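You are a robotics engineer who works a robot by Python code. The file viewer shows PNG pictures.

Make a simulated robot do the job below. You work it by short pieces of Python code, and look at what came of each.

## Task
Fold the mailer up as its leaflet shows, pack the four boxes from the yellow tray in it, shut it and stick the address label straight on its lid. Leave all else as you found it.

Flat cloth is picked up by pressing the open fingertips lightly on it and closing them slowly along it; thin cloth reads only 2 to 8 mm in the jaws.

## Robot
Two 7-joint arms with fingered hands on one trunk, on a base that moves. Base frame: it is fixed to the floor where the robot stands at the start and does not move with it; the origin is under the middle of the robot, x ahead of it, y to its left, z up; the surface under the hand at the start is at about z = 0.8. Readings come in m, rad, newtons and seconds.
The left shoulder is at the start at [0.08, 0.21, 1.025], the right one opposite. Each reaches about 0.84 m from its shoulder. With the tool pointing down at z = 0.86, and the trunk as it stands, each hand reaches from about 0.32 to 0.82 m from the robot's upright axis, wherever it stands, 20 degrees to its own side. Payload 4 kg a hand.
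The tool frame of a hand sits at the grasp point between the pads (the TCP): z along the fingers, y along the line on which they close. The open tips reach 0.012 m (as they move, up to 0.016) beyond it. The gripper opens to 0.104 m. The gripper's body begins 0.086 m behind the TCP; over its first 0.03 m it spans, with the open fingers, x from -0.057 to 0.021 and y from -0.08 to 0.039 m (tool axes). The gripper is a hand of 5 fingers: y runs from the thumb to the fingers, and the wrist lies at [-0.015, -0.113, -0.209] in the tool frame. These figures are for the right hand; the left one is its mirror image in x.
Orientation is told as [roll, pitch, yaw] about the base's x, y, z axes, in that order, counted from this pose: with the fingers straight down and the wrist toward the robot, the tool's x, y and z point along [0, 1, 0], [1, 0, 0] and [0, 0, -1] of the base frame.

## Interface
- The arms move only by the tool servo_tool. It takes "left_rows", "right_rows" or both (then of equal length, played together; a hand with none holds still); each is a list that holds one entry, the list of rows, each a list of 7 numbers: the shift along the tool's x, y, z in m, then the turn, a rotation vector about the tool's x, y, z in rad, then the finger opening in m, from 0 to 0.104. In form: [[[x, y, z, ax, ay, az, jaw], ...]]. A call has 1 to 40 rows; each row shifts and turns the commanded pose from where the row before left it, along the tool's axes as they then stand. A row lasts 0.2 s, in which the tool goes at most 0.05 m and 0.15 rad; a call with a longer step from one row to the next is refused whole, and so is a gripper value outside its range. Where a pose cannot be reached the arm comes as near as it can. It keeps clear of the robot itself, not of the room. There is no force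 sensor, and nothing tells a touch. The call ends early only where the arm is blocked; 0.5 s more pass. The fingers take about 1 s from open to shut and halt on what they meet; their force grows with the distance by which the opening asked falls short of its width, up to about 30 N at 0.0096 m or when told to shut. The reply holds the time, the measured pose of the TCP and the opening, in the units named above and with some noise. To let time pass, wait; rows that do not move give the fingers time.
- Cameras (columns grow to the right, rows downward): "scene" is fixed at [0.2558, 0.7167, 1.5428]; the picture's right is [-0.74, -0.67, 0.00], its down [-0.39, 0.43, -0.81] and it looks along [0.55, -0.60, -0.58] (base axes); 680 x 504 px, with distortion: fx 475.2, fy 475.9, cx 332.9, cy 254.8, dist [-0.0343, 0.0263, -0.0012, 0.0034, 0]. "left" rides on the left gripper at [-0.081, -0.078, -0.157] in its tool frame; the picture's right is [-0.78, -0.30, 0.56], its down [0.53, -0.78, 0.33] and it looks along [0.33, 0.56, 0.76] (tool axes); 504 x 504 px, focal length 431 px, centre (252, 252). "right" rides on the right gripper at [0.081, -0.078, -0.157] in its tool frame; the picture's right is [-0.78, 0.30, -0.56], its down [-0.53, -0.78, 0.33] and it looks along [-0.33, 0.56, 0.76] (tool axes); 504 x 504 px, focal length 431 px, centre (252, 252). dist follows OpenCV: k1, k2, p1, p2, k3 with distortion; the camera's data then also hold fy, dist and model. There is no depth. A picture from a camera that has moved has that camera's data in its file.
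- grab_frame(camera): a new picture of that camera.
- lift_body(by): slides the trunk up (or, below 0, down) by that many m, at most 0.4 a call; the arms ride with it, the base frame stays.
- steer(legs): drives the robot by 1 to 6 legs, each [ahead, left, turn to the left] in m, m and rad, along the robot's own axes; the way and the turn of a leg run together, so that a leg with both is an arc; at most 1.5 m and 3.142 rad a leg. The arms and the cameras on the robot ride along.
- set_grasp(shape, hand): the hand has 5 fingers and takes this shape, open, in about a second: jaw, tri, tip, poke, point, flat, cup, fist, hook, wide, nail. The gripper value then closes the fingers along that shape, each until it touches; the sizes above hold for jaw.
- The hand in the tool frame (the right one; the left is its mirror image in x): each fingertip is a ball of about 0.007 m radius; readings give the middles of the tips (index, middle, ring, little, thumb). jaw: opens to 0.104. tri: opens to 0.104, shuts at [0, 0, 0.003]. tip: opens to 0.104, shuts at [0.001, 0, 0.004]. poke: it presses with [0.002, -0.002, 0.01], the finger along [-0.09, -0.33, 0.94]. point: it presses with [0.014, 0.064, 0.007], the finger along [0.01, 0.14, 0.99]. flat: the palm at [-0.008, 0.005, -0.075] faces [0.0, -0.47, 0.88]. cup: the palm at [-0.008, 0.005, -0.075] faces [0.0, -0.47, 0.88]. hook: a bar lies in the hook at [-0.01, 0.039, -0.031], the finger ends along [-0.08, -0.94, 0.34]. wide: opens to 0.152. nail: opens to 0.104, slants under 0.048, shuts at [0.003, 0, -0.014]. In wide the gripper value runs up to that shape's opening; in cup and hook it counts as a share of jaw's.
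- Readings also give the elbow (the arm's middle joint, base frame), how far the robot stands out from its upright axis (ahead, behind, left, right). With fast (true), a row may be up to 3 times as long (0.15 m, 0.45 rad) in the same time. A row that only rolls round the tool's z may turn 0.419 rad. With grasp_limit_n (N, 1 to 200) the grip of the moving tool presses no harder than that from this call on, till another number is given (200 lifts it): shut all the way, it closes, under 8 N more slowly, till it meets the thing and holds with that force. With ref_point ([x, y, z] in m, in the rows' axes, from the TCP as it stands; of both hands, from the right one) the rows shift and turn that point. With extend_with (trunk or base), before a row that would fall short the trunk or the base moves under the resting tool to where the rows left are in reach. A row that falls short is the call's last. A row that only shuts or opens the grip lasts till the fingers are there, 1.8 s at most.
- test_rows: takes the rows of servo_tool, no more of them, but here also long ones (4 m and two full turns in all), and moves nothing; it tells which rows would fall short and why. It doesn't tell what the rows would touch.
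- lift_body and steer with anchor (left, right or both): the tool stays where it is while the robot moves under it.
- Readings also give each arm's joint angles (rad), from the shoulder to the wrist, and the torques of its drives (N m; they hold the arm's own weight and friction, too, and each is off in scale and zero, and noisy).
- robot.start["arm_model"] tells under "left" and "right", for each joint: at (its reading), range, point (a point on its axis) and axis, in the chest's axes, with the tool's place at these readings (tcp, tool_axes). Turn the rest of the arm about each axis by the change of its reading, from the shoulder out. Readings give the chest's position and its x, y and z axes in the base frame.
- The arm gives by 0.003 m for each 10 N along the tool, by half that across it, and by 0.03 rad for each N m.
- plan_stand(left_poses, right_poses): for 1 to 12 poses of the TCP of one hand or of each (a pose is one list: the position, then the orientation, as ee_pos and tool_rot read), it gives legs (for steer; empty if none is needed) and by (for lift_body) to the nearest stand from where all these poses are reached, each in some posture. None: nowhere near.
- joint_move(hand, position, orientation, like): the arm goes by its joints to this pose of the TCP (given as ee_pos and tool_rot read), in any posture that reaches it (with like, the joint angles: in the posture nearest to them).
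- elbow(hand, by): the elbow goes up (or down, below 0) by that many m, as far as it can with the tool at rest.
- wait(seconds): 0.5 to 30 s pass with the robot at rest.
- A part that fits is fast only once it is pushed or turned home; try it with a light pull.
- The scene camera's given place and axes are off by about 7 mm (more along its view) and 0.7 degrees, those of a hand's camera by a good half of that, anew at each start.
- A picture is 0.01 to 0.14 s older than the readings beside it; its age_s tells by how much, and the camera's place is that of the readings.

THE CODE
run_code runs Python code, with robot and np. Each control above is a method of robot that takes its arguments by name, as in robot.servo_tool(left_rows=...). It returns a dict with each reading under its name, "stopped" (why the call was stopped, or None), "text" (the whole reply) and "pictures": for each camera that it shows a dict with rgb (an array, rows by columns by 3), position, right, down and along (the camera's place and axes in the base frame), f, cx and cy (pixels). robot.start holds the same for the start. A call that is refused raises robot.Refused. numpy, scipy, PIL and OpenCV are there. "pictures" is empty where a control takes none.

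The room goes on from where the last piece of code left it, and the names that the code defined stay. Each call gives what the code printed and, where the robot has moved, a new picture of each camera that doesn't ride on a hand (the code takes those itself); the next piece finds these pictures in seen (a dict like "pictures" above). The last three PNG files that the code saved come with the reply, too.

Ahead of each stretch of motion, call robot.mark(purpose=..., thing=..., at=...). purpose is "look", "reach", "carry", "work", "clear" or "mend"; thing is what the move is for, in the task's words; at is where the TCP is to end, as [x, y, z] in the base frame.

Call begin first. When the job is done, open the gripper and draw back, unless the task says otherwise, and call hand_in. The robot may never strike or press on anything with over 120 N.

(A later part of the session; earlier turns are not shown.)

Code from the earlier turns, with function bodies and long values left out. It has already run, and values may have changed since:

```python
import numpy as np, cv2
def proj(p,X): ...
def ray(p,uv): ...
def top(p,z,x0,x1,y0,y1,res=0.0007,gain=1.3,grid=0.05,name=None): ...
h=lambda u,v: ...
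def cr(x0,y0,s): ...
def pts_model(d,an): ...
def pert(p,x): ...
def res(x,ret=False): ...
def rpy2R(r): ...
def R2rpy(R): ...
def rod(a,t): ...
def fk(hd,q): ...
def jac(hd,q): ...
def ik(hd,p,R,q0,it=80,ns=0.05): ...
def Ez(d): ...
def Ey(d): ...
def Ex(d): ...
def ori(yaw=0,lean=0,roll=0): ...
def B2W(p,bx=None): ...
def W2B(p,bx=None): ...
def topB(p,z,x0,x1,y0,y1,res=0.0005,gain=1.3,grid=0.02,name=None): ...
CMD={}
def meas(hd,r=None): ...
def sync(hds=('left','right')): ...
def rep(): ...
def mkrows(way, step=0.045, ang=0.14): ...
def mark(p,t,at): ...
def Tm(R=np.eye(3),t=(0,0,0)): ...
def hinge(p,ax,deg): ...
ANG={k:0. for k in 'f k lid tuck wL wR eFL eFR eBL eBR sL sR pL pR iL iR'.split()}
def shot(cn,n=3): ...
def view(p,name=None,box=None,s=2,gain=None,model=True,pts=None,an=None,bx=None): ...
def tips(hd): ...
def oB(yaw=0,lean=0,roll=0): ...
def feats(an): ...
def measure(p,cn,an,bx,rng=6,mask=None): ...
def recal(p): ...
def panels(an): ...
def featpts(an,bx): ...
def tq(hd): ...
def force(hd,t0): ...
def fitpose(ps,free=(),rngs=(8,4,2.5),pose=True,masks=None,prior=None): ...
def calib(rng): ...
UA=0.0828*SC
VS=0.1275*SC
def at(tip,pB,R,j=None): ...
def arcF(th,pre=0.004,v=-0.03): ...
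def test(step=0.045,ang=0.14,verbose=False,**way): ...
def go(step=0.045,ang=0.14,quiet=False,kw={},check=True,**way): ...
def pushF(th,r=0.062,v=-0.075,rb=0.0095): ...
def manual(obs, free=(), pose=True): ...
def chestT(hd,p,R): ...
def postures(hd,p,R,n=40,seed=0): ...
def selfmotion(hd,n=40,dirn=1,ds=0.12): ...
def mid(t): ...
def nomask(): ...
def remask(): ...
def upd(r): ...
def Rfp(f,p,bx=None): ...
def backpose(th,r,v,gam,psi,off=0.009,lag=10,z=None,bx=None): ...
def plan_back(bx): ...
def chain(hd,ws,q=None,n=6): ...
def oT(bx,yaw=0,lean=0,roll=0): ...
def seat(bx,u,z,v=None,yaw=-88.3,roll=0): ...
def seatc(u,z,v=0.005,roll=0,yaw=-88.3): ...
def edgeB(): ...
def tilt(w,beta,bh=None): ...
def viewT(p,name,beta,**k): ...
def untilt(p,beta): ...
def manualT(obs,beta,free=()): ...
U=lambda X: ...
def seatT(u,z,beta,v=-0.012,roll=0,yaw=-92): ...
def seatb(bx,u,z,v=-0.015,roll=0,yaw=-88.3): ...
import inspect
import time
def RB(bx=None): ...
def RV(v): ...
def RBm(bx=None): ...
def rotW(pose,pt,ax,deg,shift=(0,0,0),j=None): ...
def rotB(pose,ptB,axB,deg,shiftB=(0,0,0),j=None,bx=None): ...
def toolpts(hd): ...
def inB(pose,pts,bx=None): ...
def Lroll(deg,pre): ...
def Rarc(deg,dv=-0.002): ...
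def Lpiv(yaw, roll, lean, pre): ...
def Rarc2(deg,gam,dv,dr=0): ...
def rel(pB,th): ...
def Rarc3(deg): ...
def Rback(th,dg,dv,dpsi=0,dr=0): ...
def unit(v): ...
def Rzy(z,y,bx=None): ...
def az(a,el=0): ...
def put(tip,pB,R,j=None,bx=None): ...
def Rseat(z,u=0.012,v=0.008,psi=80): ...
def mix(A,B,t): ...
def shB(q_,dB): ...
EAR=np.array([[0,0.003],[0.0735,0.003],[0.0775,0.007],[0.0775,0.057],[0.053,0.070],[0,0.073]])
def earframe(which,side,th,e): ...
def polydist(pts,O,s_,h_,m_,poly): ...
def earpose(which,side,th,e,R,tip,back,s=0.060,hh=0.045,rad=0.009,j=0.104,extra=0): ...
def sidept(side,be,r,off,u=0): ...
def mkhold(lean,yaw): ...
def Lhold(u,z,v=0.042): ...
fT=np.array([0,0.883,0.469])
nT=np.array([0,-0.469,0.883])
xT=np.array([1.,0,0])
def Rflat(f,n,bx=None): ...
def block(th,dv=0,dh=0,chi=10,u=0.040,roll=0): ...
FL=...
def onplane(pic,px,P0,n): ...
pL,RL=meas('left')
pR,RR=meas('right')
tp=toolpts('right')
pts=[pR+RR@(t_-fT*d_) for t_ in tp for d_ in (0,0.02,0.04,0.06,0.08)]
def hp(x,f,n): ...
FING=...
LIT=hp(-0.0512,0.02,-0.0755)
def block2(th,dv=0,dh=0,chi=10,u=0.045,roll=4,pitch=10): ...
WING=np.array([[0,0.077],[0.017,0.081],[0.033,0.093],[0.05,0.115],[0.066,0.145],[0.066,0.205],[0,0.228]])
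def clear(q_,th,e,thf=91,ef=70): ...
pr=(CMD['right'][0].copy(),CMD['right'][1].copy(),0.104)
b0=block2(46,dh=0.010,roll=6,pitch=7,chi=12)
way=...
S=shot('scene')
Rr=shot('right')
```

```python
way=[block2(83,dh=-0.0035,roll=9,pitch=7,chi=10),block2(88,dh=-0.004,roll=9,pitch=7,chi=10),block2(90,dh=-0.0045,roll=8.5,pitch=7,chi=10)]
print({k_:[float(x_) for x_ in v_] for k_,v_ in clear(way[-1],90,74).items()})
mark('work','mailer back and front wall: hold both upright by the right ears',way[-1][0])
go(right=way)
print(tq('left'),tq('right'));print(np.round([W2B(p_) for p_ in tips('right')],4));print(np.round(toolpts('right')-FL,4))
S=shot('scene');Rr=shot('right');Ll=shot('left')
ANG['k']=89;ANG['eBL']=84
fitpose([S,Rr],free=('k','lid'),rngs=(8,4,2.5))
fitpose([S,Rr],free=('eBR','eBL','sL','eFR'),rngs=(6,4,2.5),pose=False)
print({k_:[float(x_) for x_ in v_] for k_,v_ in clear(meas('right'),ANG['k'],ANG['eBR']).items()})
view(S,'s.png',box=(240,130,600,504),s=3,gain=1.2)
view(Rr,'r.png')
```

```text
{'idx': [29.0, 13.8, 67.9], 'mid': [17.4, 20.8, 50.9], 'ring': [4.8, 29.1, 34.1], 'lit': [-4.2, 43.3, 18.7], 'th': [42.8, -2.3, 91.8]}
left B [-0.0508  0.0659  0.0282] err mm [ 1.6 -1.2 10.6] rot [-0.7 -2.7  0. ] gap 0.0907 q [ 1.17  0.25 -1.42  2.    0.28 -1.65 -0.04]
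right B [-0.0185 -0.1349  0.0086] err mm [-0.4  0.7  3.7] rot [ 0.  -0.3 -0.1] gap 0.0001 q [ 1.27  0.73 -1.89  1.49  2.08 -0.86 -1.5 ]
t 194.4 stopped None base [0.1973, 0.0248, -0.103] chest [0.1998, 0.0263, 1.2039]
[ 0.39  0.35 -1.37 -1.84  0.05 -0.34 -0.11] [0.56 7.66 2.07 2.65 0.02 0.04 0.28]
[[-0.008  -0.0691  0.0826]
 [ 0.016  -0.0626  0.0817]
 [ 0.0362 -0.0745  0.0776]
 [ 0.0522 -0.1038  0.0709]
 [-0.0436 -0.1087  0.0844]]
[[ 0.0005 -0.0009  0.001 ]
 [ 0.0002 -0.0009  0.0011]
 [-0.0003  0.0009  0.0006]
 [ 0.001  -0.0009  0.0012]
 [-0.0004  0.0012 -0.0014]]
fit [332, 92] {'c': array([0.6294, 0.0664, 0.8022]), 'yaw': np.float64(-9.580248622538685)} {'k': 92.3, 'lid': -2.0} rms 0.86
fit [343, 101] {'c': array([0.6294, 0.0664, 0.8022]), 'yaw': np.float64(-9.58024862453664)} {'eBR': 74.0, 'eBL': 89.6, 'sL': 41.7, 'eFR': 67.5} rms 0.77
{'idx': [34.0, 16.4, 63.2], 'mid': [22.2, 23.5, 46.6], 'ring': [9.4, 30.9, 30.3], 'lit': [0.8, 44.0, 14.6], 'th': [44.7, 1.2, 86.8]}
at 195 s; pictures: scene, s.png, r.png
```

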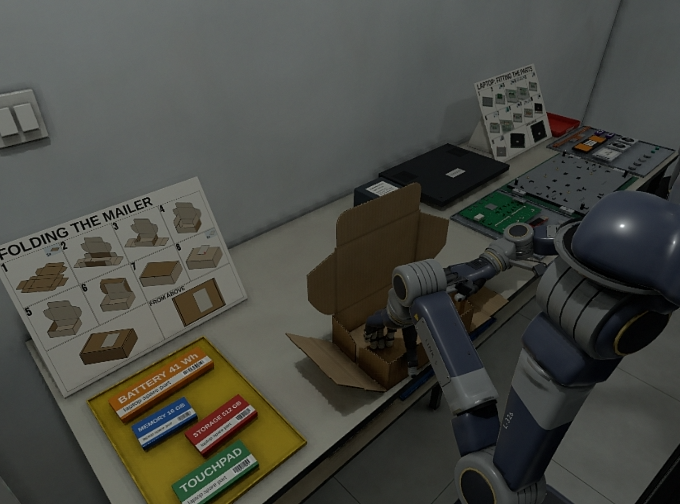

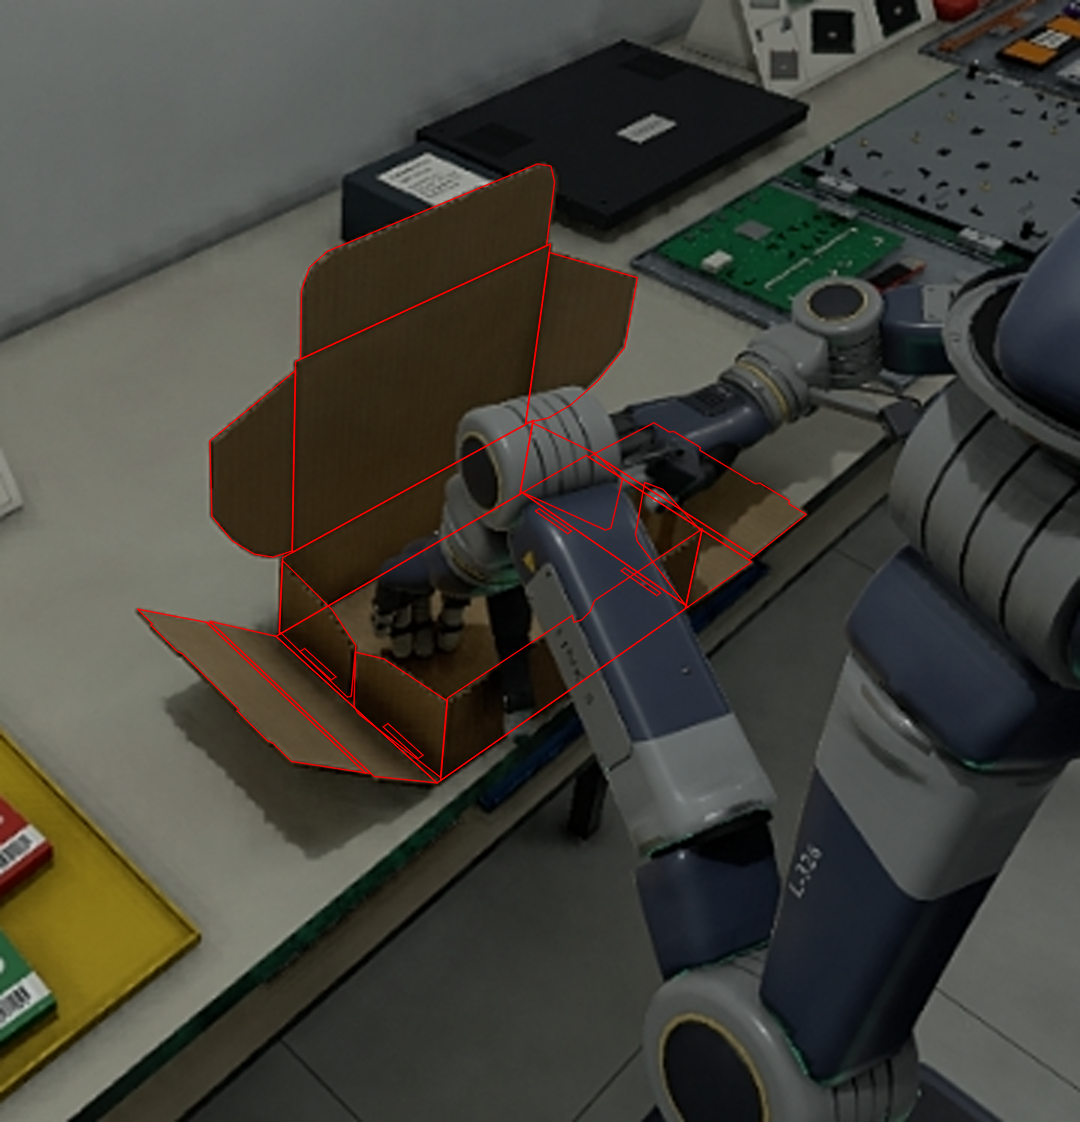

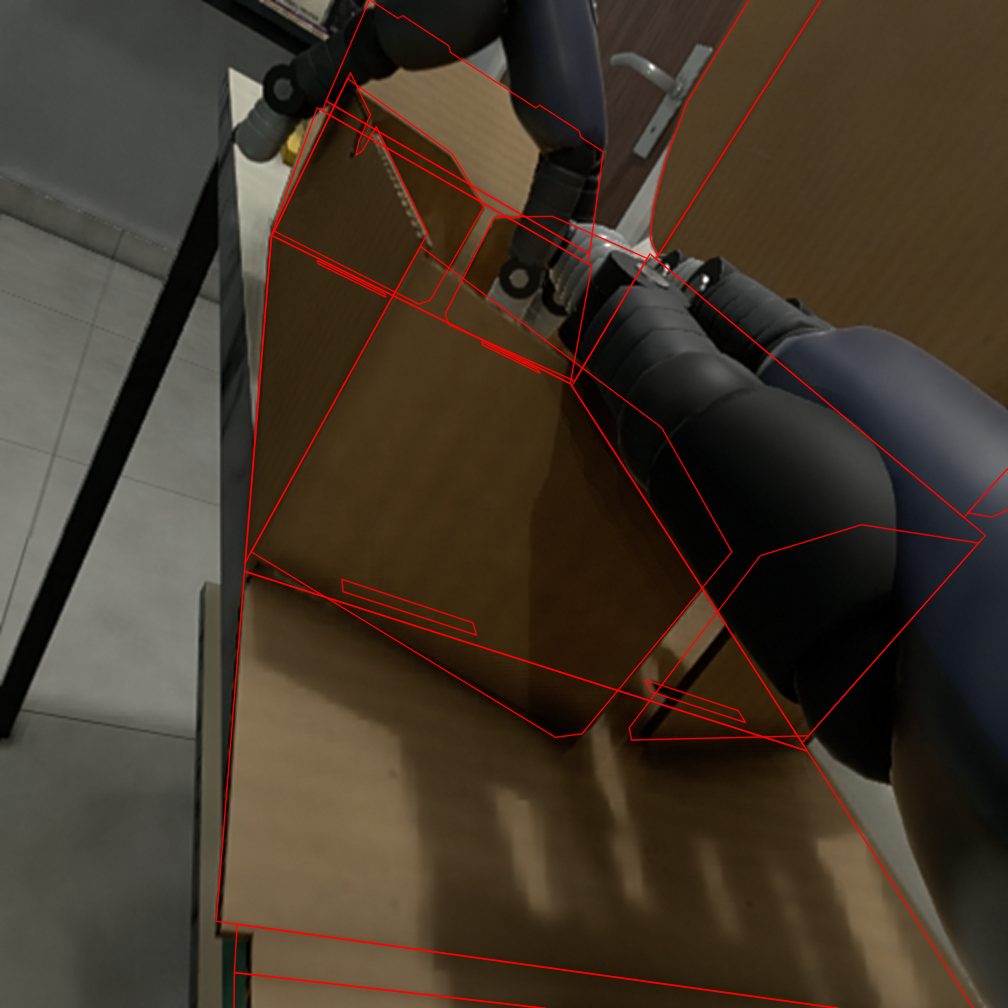

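```python
def jz(g): return 0.0035+0.004*np.sin(np.pi*g/0.104)
def rollpose(side,C,lam,g,u=0.0,tilt_=4):
    # C=(|v|,z) of the middle fingertip ; lam lean (deg) ; hand: left for side=+1, right for side=-1
    l_=np.radians(lam);t_=np.radians(tilt_)
    R_=Rzy((np.sin(t_),-side*np.sin(l_),-np.cos(l_)),(0,-side*np.cos(l_),np.sin(l_)))
    return put((side*0.011,g/2+0.007,jz(g)),(u,side*C[0],C[1]),R_,g)
def innerC(phi,d=0.05,off=0.009,be=90):
    a1=np.radians(phi/2+be-90);p_=np.radians(phi+be-90);b_=np.radians(be-90)
    H=np.array([VS,0])+0.076*np.array([-np.sin(b_),np.cos(b_)])+0.0064*np.array([-np.sin(a1),np.cos(a1)])
    return H+d*np.array([-np.sin(p_),np.cos(p_)])+off*np.array([np.cos(p_),np.sin(p_)])
def pinchpose(side,C,T,**k_):
    D=np.array(T)-np.array(C);L_=np.linalg.norm(D)
    return rollpose(side,C,np.degrees(np.arctan2(-D[1],D[0])),float(np.clip(L_-0.015,0,0.104)),**k_)
def show(q_,side=1):
    g=q_[2];m=np.array([side,1,1])
    print(round(g,3),np.round(inB(q_,np.array([[0.011,g/2+0.007,jz(g)],[0,-g/2-0.008,jz(g)-0.001],[0.008,0.005,-0.075],[0.015,-0.113,-0.209],[-0.081,-0.078,-0.157]])*m),3).tolist())
pl=(CMD['left'][0].copy(),CMD['left'][1].copy(),0.104)
hv=rollpose(1,(0.262,0.135),12,0.104)
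out=[shB(pl,(-0.004,0,0.02)),shB(pl,(-0.018,0.005,0.075)),shB(mix(pl,hv,0.3),(-0.015,-0.01,0.085)),shB(mix(pl,hv,0.65),(-0.005,0,0.06)),shB(hv,(0,0,0.01)),rollpose(1,(0.262,0.095),15,0.104),rollpose(1,(0.243,0.08),15,0.104)]
up=[rollpose(1,innerC(0,0.05,o_,b_),15,0.104) for b_,o_ in [(50,0.017),(62,0.012),(75,0.0095),(88,0.009)]]
for q_ in out+up: show(q_)
r1=[rollpose(1,innerC(15),17,0.098),rollpose(1,innerC(32),22,0.085),pinchpose(1,innerC(50),(0.146,0.068)),pinchpose(1,innerC(68),(0.139,0.062)),pinchpose(1,innerC(85),(0.136,0.058))]
r2=[pinchpose(1,innerC(p_,0.048),(0.1355,z_)) for p_,z_ in [(102,0.054),(120,0.048),(138,0.041),(155,0.035),(168,0.032),(180,0.031)]]
for q_ in r1+r2: show(q_)
print(test(left=out+up,verbose=True));print(test(left=[out[1],out[3],out[-1],up[-1]]+r1+r2,verbose=True))
```

```text
0.104 [[-0.003, 0.058, 0.016], [-0.113, 0.086, 0.054], [-0.029, 0.064, 0.107], [-0.093, 0.095, 0.271], [-0.11, -0.001, 0.211]]
0.104 [[-0.017, 0.063, 0.071], [-0.127, 0.091, 0.109], [-0.043, 0.069, 0.162], [-0.107, 0.1, 0.326], [-0.124, 0.004, 0.266]]
0.104 [[-0.006, 0.103, 0.122], [-0.101, 0.172, 0.142], [-0.036, 0.131, 0.208], [-0.1, 0.204, 0.358], [-0.144, 0.112, 0.306]]
0.104 [[0.003, 0.182, 0.146], [-0.056, 0.286, 0.143], [-0.021, 0.234, 0.223], [-0.063, 0.35, 0.351], [-0.136, 0.276, 0.304]]
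0.104 [[-0.0, 0.262, 0.145], [-0.011, 0.378, 0.12], [-0.008, 0.331, 0.21], [-0.011, 0.474, 0.317], [-0.103, 0.428, 0.267]]
0.104 [[-0.0, 0.262, 0.095], [-0.011, 0.377, 0.064], [-0.008, 0.334, 0.156], [-0.011, 0.483, 0.256], [-0.103, 0.434, 0.208]]
0.104 [[0.0, 0.243, 0.08], [-0.011, 0.358, 0.049], [-0.008, 0.315, 0.141], [-0.011, 0.464, 0.241], [-0.103, 0.415, 0.193]]
0.104 [[0.0, 0.224, 0.09], [-0.011, 0.339, 0.06], [-0.008, 0.296, 0.152], [-0.011, 0.445, 0.251], [-0.103, 0.396, 0.204]]
0.104 [[0.0, 0.199, 0.111], [-0.011, 0.314, 0.081], [-0.008, 0.271, 0.173], [-0.011, 0.42, 0.272], [-0.103, 0.371, 0.224]]
0.104 [[0.0, 0.169, 0.125], [-0.011, 0.284, 0.095], [-0.008, 0.242, 0.187], [-0.011, 0.39, 0.286], [-0.103, 0.341, 0.238]]
0.104 [[-0.0, 0.139, 0.132], [-0.011, 0.254, 0.101], [-0.008, 0.212, 0.193], [-0.011, 0.361, 0.293], [-0.103, 0.312, 0.245]]
0.098 [[-0.0, 0.121, 0.133], [-0.011, 0.229, 0.1], [-0.009, 0.193, 0.193], [-0.011, 0.345, 0.287], [-0.103, 0.294, 0.241]]
0.085 [[0.0, 0.105, 0.129], [-0.011, 0.198, 0.092], [-0.009, 0.177, 0.187], [-0.011, 0.336, 0.267], [-0.103, 0.282, 0.226]]
0.062 [[0.0, 0.091, 0.121], [-0.011, 0.146, 0.068], [-0.009, 0.171, 0.157], [-0.011, 0.349, 0.173], [-0.103, 0.283, 0.155]]
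0.061 [[0.0, 0.079, 0.108], [-0.011, 0.139, 0.062], [-0.009, 0.155, 0.153], [-0.011, 0.331, 0.187], [-0.103, 0.267, 0.162]]
0.058 [[-0.0, 0.072, 0.094], [-0.011, 0.136, 0.058], [-0.009, 0.14, 0.15], [-0.011, 0.309, 0.209], [-0.103, 0.249, 0.175]]
0.053 [[-0.0, 0.072, 0.079], [-0.011, 0.136, 0.054], [-0.009, 0.129, 0.145], [-0.011, 0.287, 0.227], [-0.103, 0.233, 0.185]]
0.048 [[0.0, 0.074, 0.063], [-0.011, 0.136, 0.048], [-0.009, 0.119, 0.137], [-0.011, 0.266, 0.239], [-0.103, 0.218, 0.19]]
0.04 [[0.0, 0.081, 0.049], [-0.011, 0.136, 0.041], [-0.009, 0.114, 0.127], [-0.011, 0.25, 0.243], [-0.103, 0.207, 0.19]]
0.029 [[0.0, 0.091, 0.038], [-0.011, 0.136, 0.035], [-0.009, 0.113, 0.118], [-0.011, 0.239, 0.245], [-0.103, 0.2, 0.188]]
0.02 [[0.0, 0.101, 0.032], [-0.011, 0.135, 0.032], [-0.009, 0.112, 0.112], [-0.011, 0.228, 0.248], [-0.103, 0.194, 0.189]]
0.01 [[-0.0, 0.11, 0.028], [-0.011, 0.135, 0.031], [-0.009, 0.108, 0.108], [-0.011, 0.209, 0.255], [-0.103, 0.182, 0.193]]
21 rows: every row is in reach
True
31 rows: every row is in reach
True
at 198 s; pictures: scene
```

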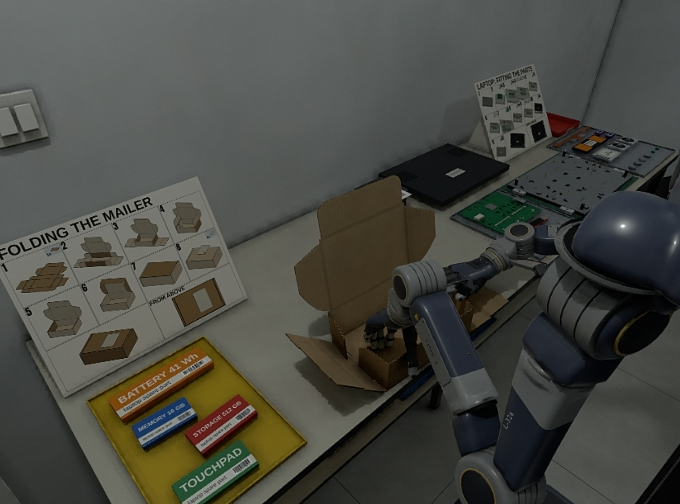

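```python
S=shot('scene');Rr=shot('right');Ll=shot('left')
ANG['k']=80
fitpose([S,Rr],free=('k','lid'),rngs=(12,8,4,2.5))
view(S,'s.png',box=(240,130,600,504),s=3,gain=1.2)
view(Rr,'r.png')
```

```text
fit [349, 98] {'c': array([0.6274, 0.0667, 0.8022]), 'yaw': np.float64(-9.11716851739693)} {'k': 77.8, 'lid': -1.6} rms 0.89
at 200 s; pictures: s.png, r.png
```

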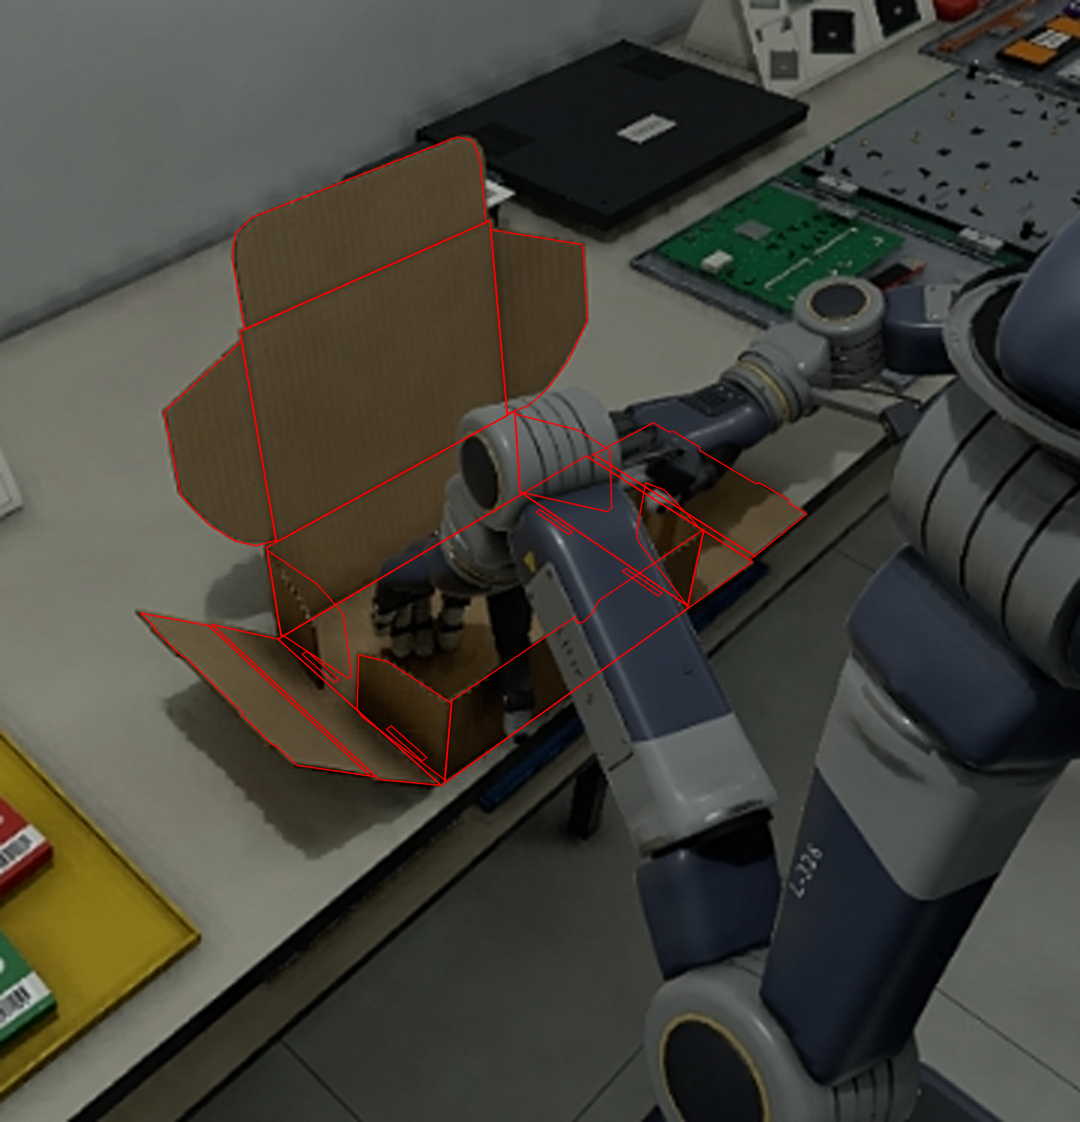

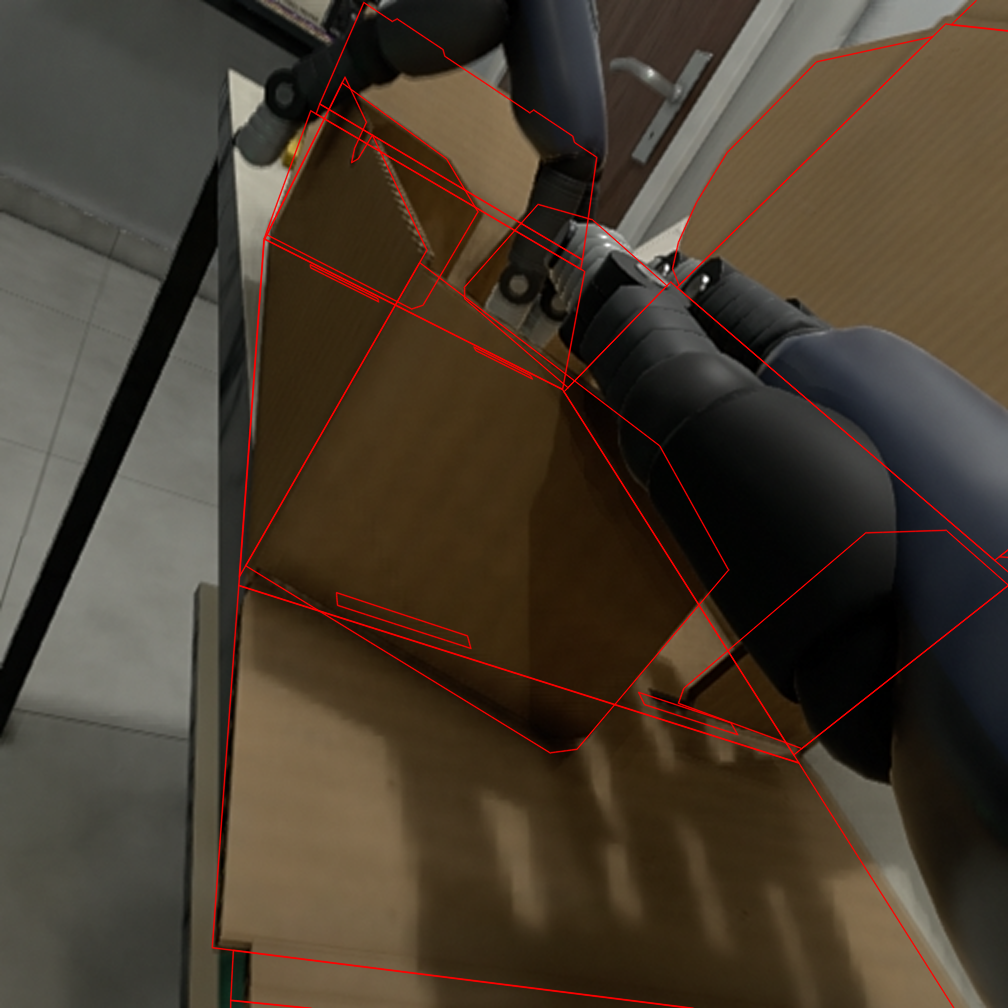

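```python
r_=robot.grab_frame(camera='scene')
print([k_ for k_ in r_.keys()])
if 'right_fingertips' in r_: upd(r_)
rep();print(tq('right'));print(np.round(toolpts('right')-FL,4));print(np.round([W2B(p_) for p_ in tips('right')],4))
print({k_:[float(x_) for x_ in v_] for k_,v_ in clear(meas('right'),78,72).items()})
S=shot('scene')
fitpose([S],free=('k','lid'),rngs=(6,4,2.5),pose=False)
view(S,'s.png',box=(390,220,510,320),s=9,gain=1.6,model=False)
```

```text
['stopped', 'text', 'taken', 'pictures']
left B [-0.05    0.0656  0.0282] err mm [ 1.6 -1.2 10.6] rot [-0.7 -2.7  0. ] gap 0.0907 q [ 1.17  0.25 -1.42  2.    0.28 -1.65 -0.04]
right B [-0.0181 -0.1352  0.0086] err mm [-0.4  0.7  3.7] rot [ 0.  -0.3 -0.1] gap 0.0001 q [ 1.27  0.73 -1.89  1.49  2.08 -0.86 -1.5 ]
t 194.4 stopped None base [0.1973, 0.0248, -0.103] chest [0.1998, 0.0263, 1.2039]
[0.56 7.66 2.07 2.65 0.02 0.04 0.28]
[[ 0.0005 -0.0009  0.001 ]
 [ 0.0002 -0.0009  0.0011]
 [-0.0003  0.0009  0.0006]
 [ 0.001  -0.0009  0.0012]
 [-0.0004  0.0012 -0.0014]]
[[-0.0075 -0.0694  0.0826]
 [ 0.0165 -0.063   0.0817]
 [ 0.0367 -0.0748  0.0776]
 [ 0.0526 -0.1042  0.0709]
 [-0.0431 -0.109   0.0844]]
{'idx': [34.4, 16.8, 89.9], 'mid': [17.5, 23.9, 71.0], 'ring': [5.0, 31.5, 52.7], 'lit': [-6.1, 44.6, 34.2], 'th': [53.9, 1.2, 114.7]}
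fit [349] {'c': array([0.6274, 0.0667, 0.8022]), 'yaw': np.float64(-9.11716852507804)} {'k': 78.2, 'lid': -1.1} rms 0.73
at 203 s; pictures: s.png
```

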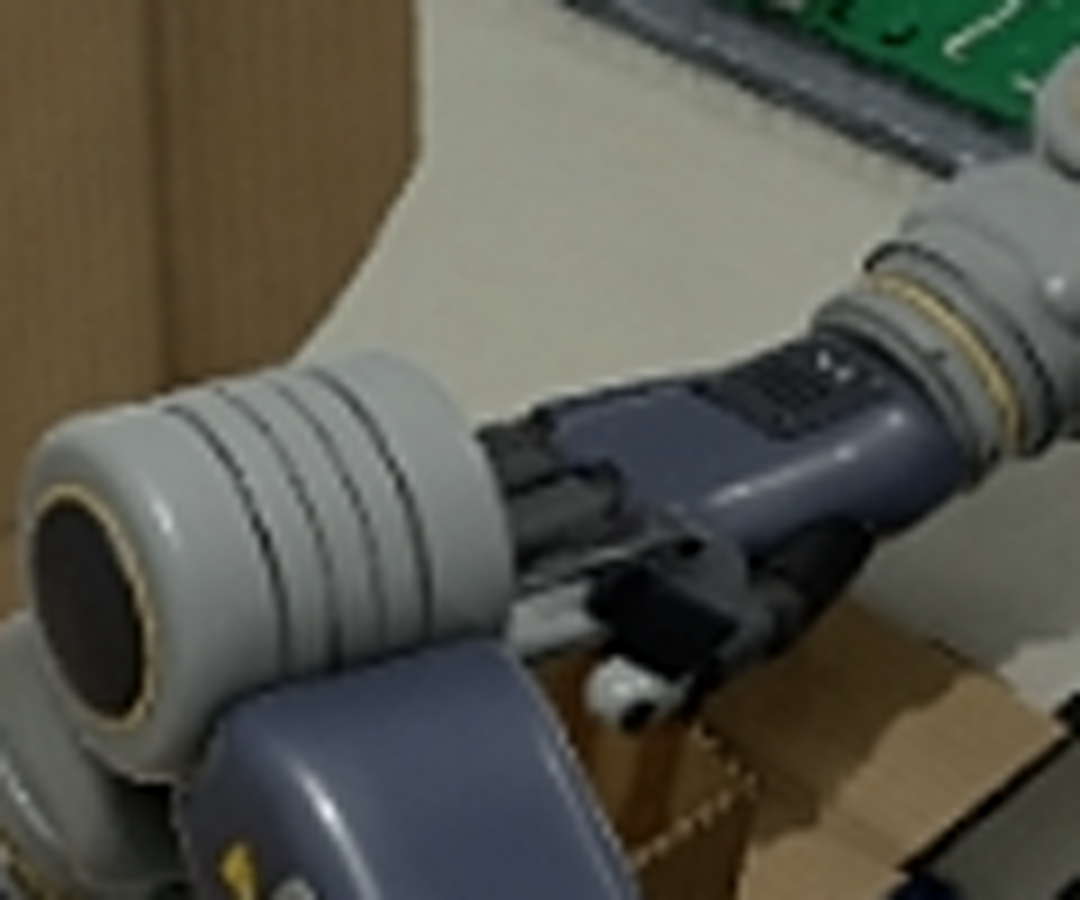

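```python
upd(robot.wait(seconds=0.5))
rep();print(tq('right'));print(np.round(toolpts('right')-FL,4));print(np.round([W2B(p_) for p_ in tips('right')],4))
print({k_:[float(x_) for x_ in v_] for k_,v_ in clear(meas('right'),78,72).items()})
Rr=shot('right');S=shot('scene')
fitpose([S,Rr],free=('k','lid','eFR','eBR'),rngs=(6,4,2.5))
view(Rr,'r.png')
```

```text
left B [-0.0485  0.0637  0.027 ] err mm [ 3.1 -3.1  9.4] rot [-0.7 -2.7 -0. ] gap 0.0908 q [ 1.17  0.25 -1.41  2.    0.28 -1.65 -0.04]
right B [-0.0196 -0.1359  0.0111] err mm [-1.9 -0.   6.2] rot [-0.  -1.  -0.1] gap 0.0001 q [ 1.28  0.73 -1.9   1.5   2.07 -0.85 -1.5 ]
t 205.3 stopped None base [0.1973, 0.0248, -0.103] chest [0.1989, 0.025, 1.2028]
[0.31 6.77 2.6  1.78 0.1  0.35 0.41]
[[ 0.0005 -0.0009  0.001 ]
 [ 0.0002 -0.0009  0.0011]
 [-0.0003  0.0009  0.0006]
 [ 0.0012  0.0023 -0.0022]
 [-0.0004  0.0012 -0.0014]]
[[-0.01   -0.0702  0.0853]
 [ 0.0141 -0.0638  0.0847]
 [ 0.0343 -0.0756  0.0809]
 [ 0.0508 -0.1043  0.0789]
 [-0.0456 -0.1098  0.0866]]
{'idx': [37.7, 17.8, 92.0], 'mid': [21.1, 25.2, 73.1], 'ring': [8.5, 32.2, 54.5], 'lit': [-2.5, 44.4, 35.6], 'th': [56.8, 3.3, 116.6]}
fit [356, 118] {'c': array([0.6292, 0.067 , 0.8022]), 'yaw': np.float64(-9.5784597467486)} {'k': 80.3, 'lid': -2.4, 'eFR': 71.7, 'eBR': 74.0} rms 0.78
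at 206 s; pictures: scene, r.png
```

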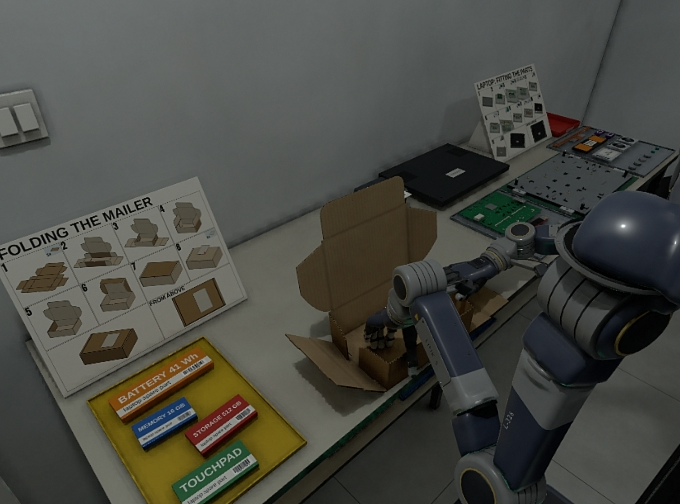

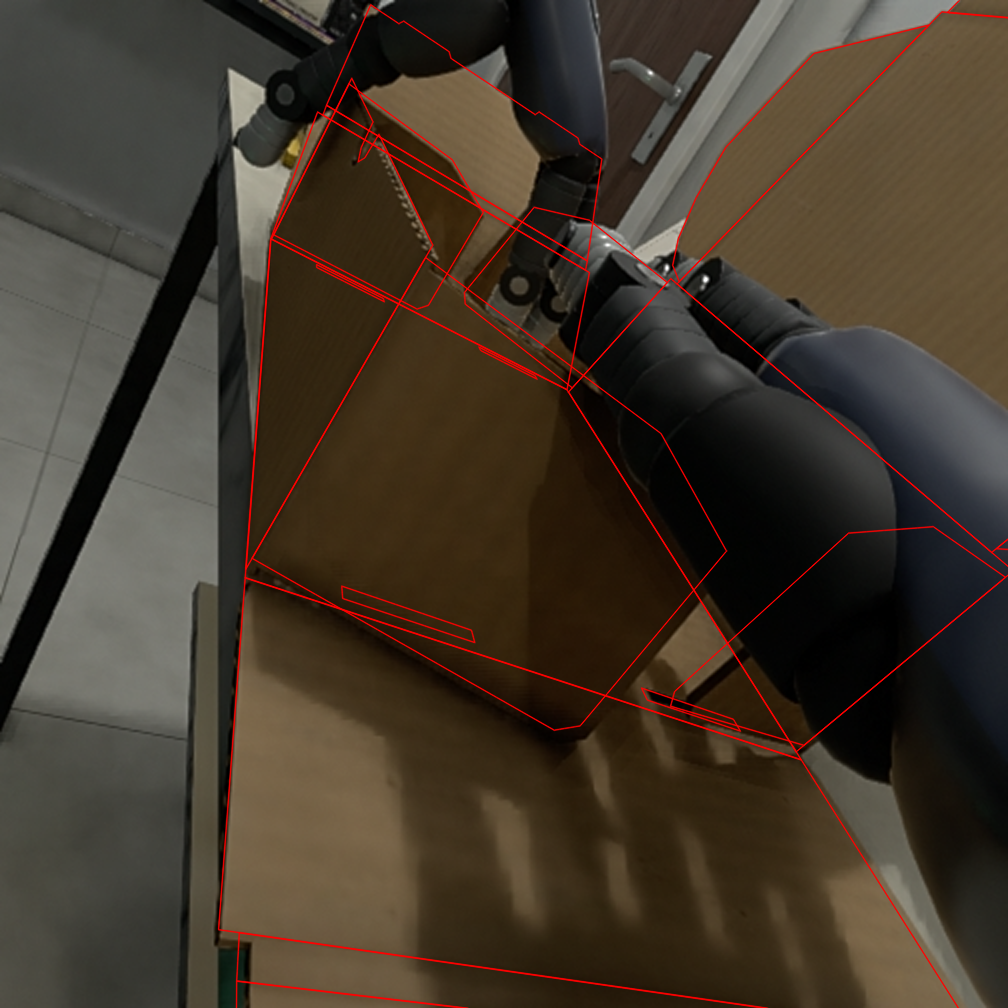

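```python
way=[block2(90,dh=-0.009,u=0.039,roll=10,pitch=7,chi=10),block2(90,dh=-0.0155,u=0.040,roll=12,pitch=7,chi=10)]
print({k_:[float(x_) for x_ in v_] for k_,v_ in clear(way[-1],90,74).items()})
mark('mend','mailer back wall: press it upright again by the rear right ear',way[-1][0])
go(right=way)
print(tq('right'));print(np.round([W2B(p_) for p_ in tips('right')],4));print(np.round(toolpts('right')-FL,4))
S=shot('scene');ANG['k']=90
fitpose([S],free=('k','lid'),rngs=(10,6,4,2.5))
time.sleep(2.3)
S=shot('scene');Rr=shot('right')
fitpose([S,Rr],free=('k','lid'),rngs=(10,6,4,2.5))
view(S,'s.png',box=(240,130,600,504),s=3,gain=1.2)
view(Rr,'r.png')
```

```text
{'idx': [26.8, 5.5, 74.3], 'mid': [12.3, 11.5, 57.5], 'ring': [-1.0, 19.8, 42.0], 'lit': [-6.6, 35.5, 28.6], 'th': [45.4, -8.2, 98.4]}
left B [-0.0516  0.0635  0.0291] err mm [ 2.3 -2.3 11.5] rot [-0.8 -2.7  0.2] gap 0.0934 q [ 1.17  0.25 -1.42  2.    0.28 -1.65 -0.04]
right B [-0.0284 -0.1361  0.0059] err mm [-1.3 -0.5  8. ] rot [ 0.2 -2.1  0.1] gap 0.0001 q [ 1.29  0.73 -1.92  1.49  2.1  -0.85 -1.49]
t 207.2 stopped None base [0.1973, 0.0248, -0.103] chest [0.1991, 0.0257, 1.203]
[ 1.19  7.08  1.91  0.41 -0.37  0.95  0.68]
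[[-0.016  -0.0709  0.0801]
 [ 0.008  -0.0643  0.0785]
 [ 0.0281 -0.076   0.0738]
 [ 0.044  -0.1058  0.0707]
 [-0.0513 -0.1107  0.0827]]
[[ 0.0005 -0.0009  0.001 ]
 [ 0.0002 -0.0009  0.0011]
 [-0.0003  0.0009  0.0006]
 [ 0.0016  0.001  -0.0027]
 [-0.0004  0.0012 -0.0014]]
fit [344] {'c': array([0.6283, 0.0665, 0.8022]), 'yaw': np.float64(-9.225907969051036)} {'k': 83.1, 'lid': -1.3} rms 0.7
fit [320, 87] {'c': array([0.6269, 0.0669, 0.8022]), 'yaw': np.float64(-8.310775664507755)} {'k': 85.2, 'lid': 1.3} rms 0.81
at 210 s; pictures: scene, s.png, r.png
```

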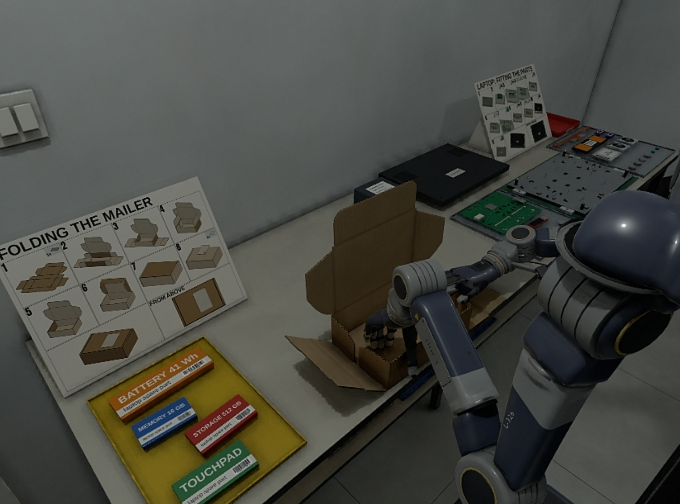

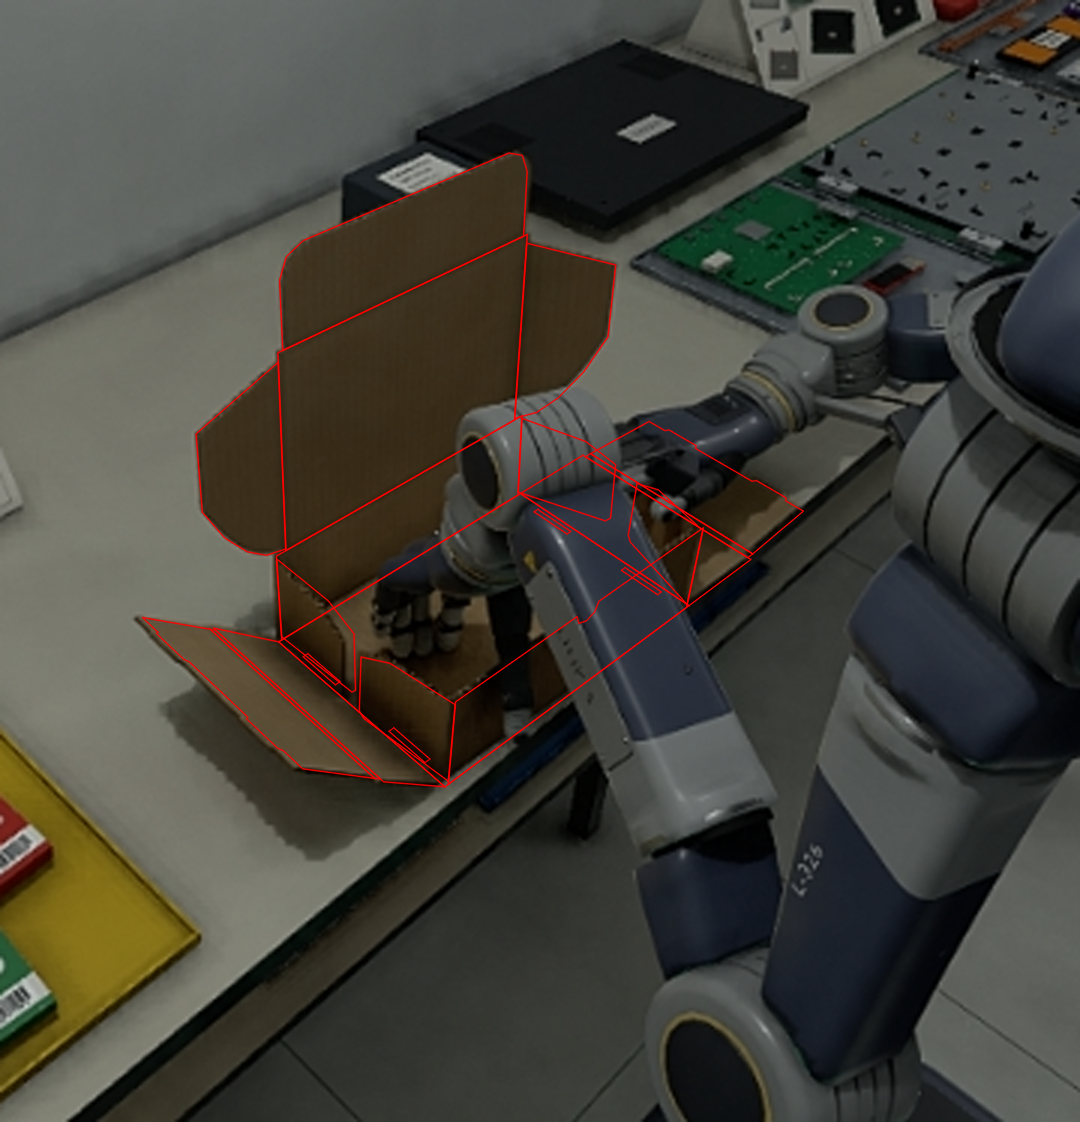

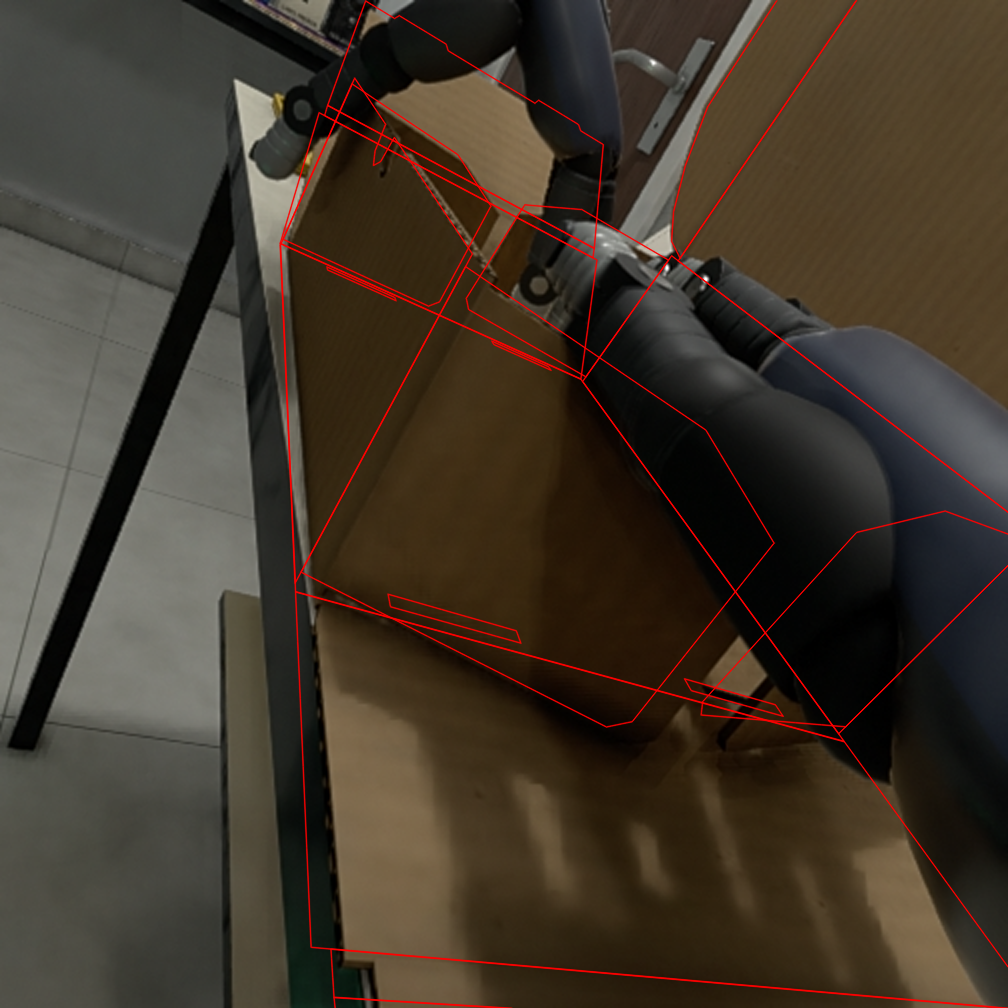

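```python
S=shot('scene');Rr=shot('right');Ll=shot('left')
ANG['k']=90;ANG['lid']=-1.5
fitpose([S,Ll],free=('k','f'),rngs=(10,6,4,2.5))
view(S,'s.png',box=(240,130,600,504),s=3,gain=1.2)
view(Rr,'r.png');view(Ll,'l.png')
```

```text
fit [340, 40] {'c': array([0.6316, 0.0652, 0.8022]), 'yaw': np.float64(-7.970187888083602)} {'k': 88.1, 'f': 91.0} rms 0.77
at 213 s; pictures: s.png, r.png, l.png
```

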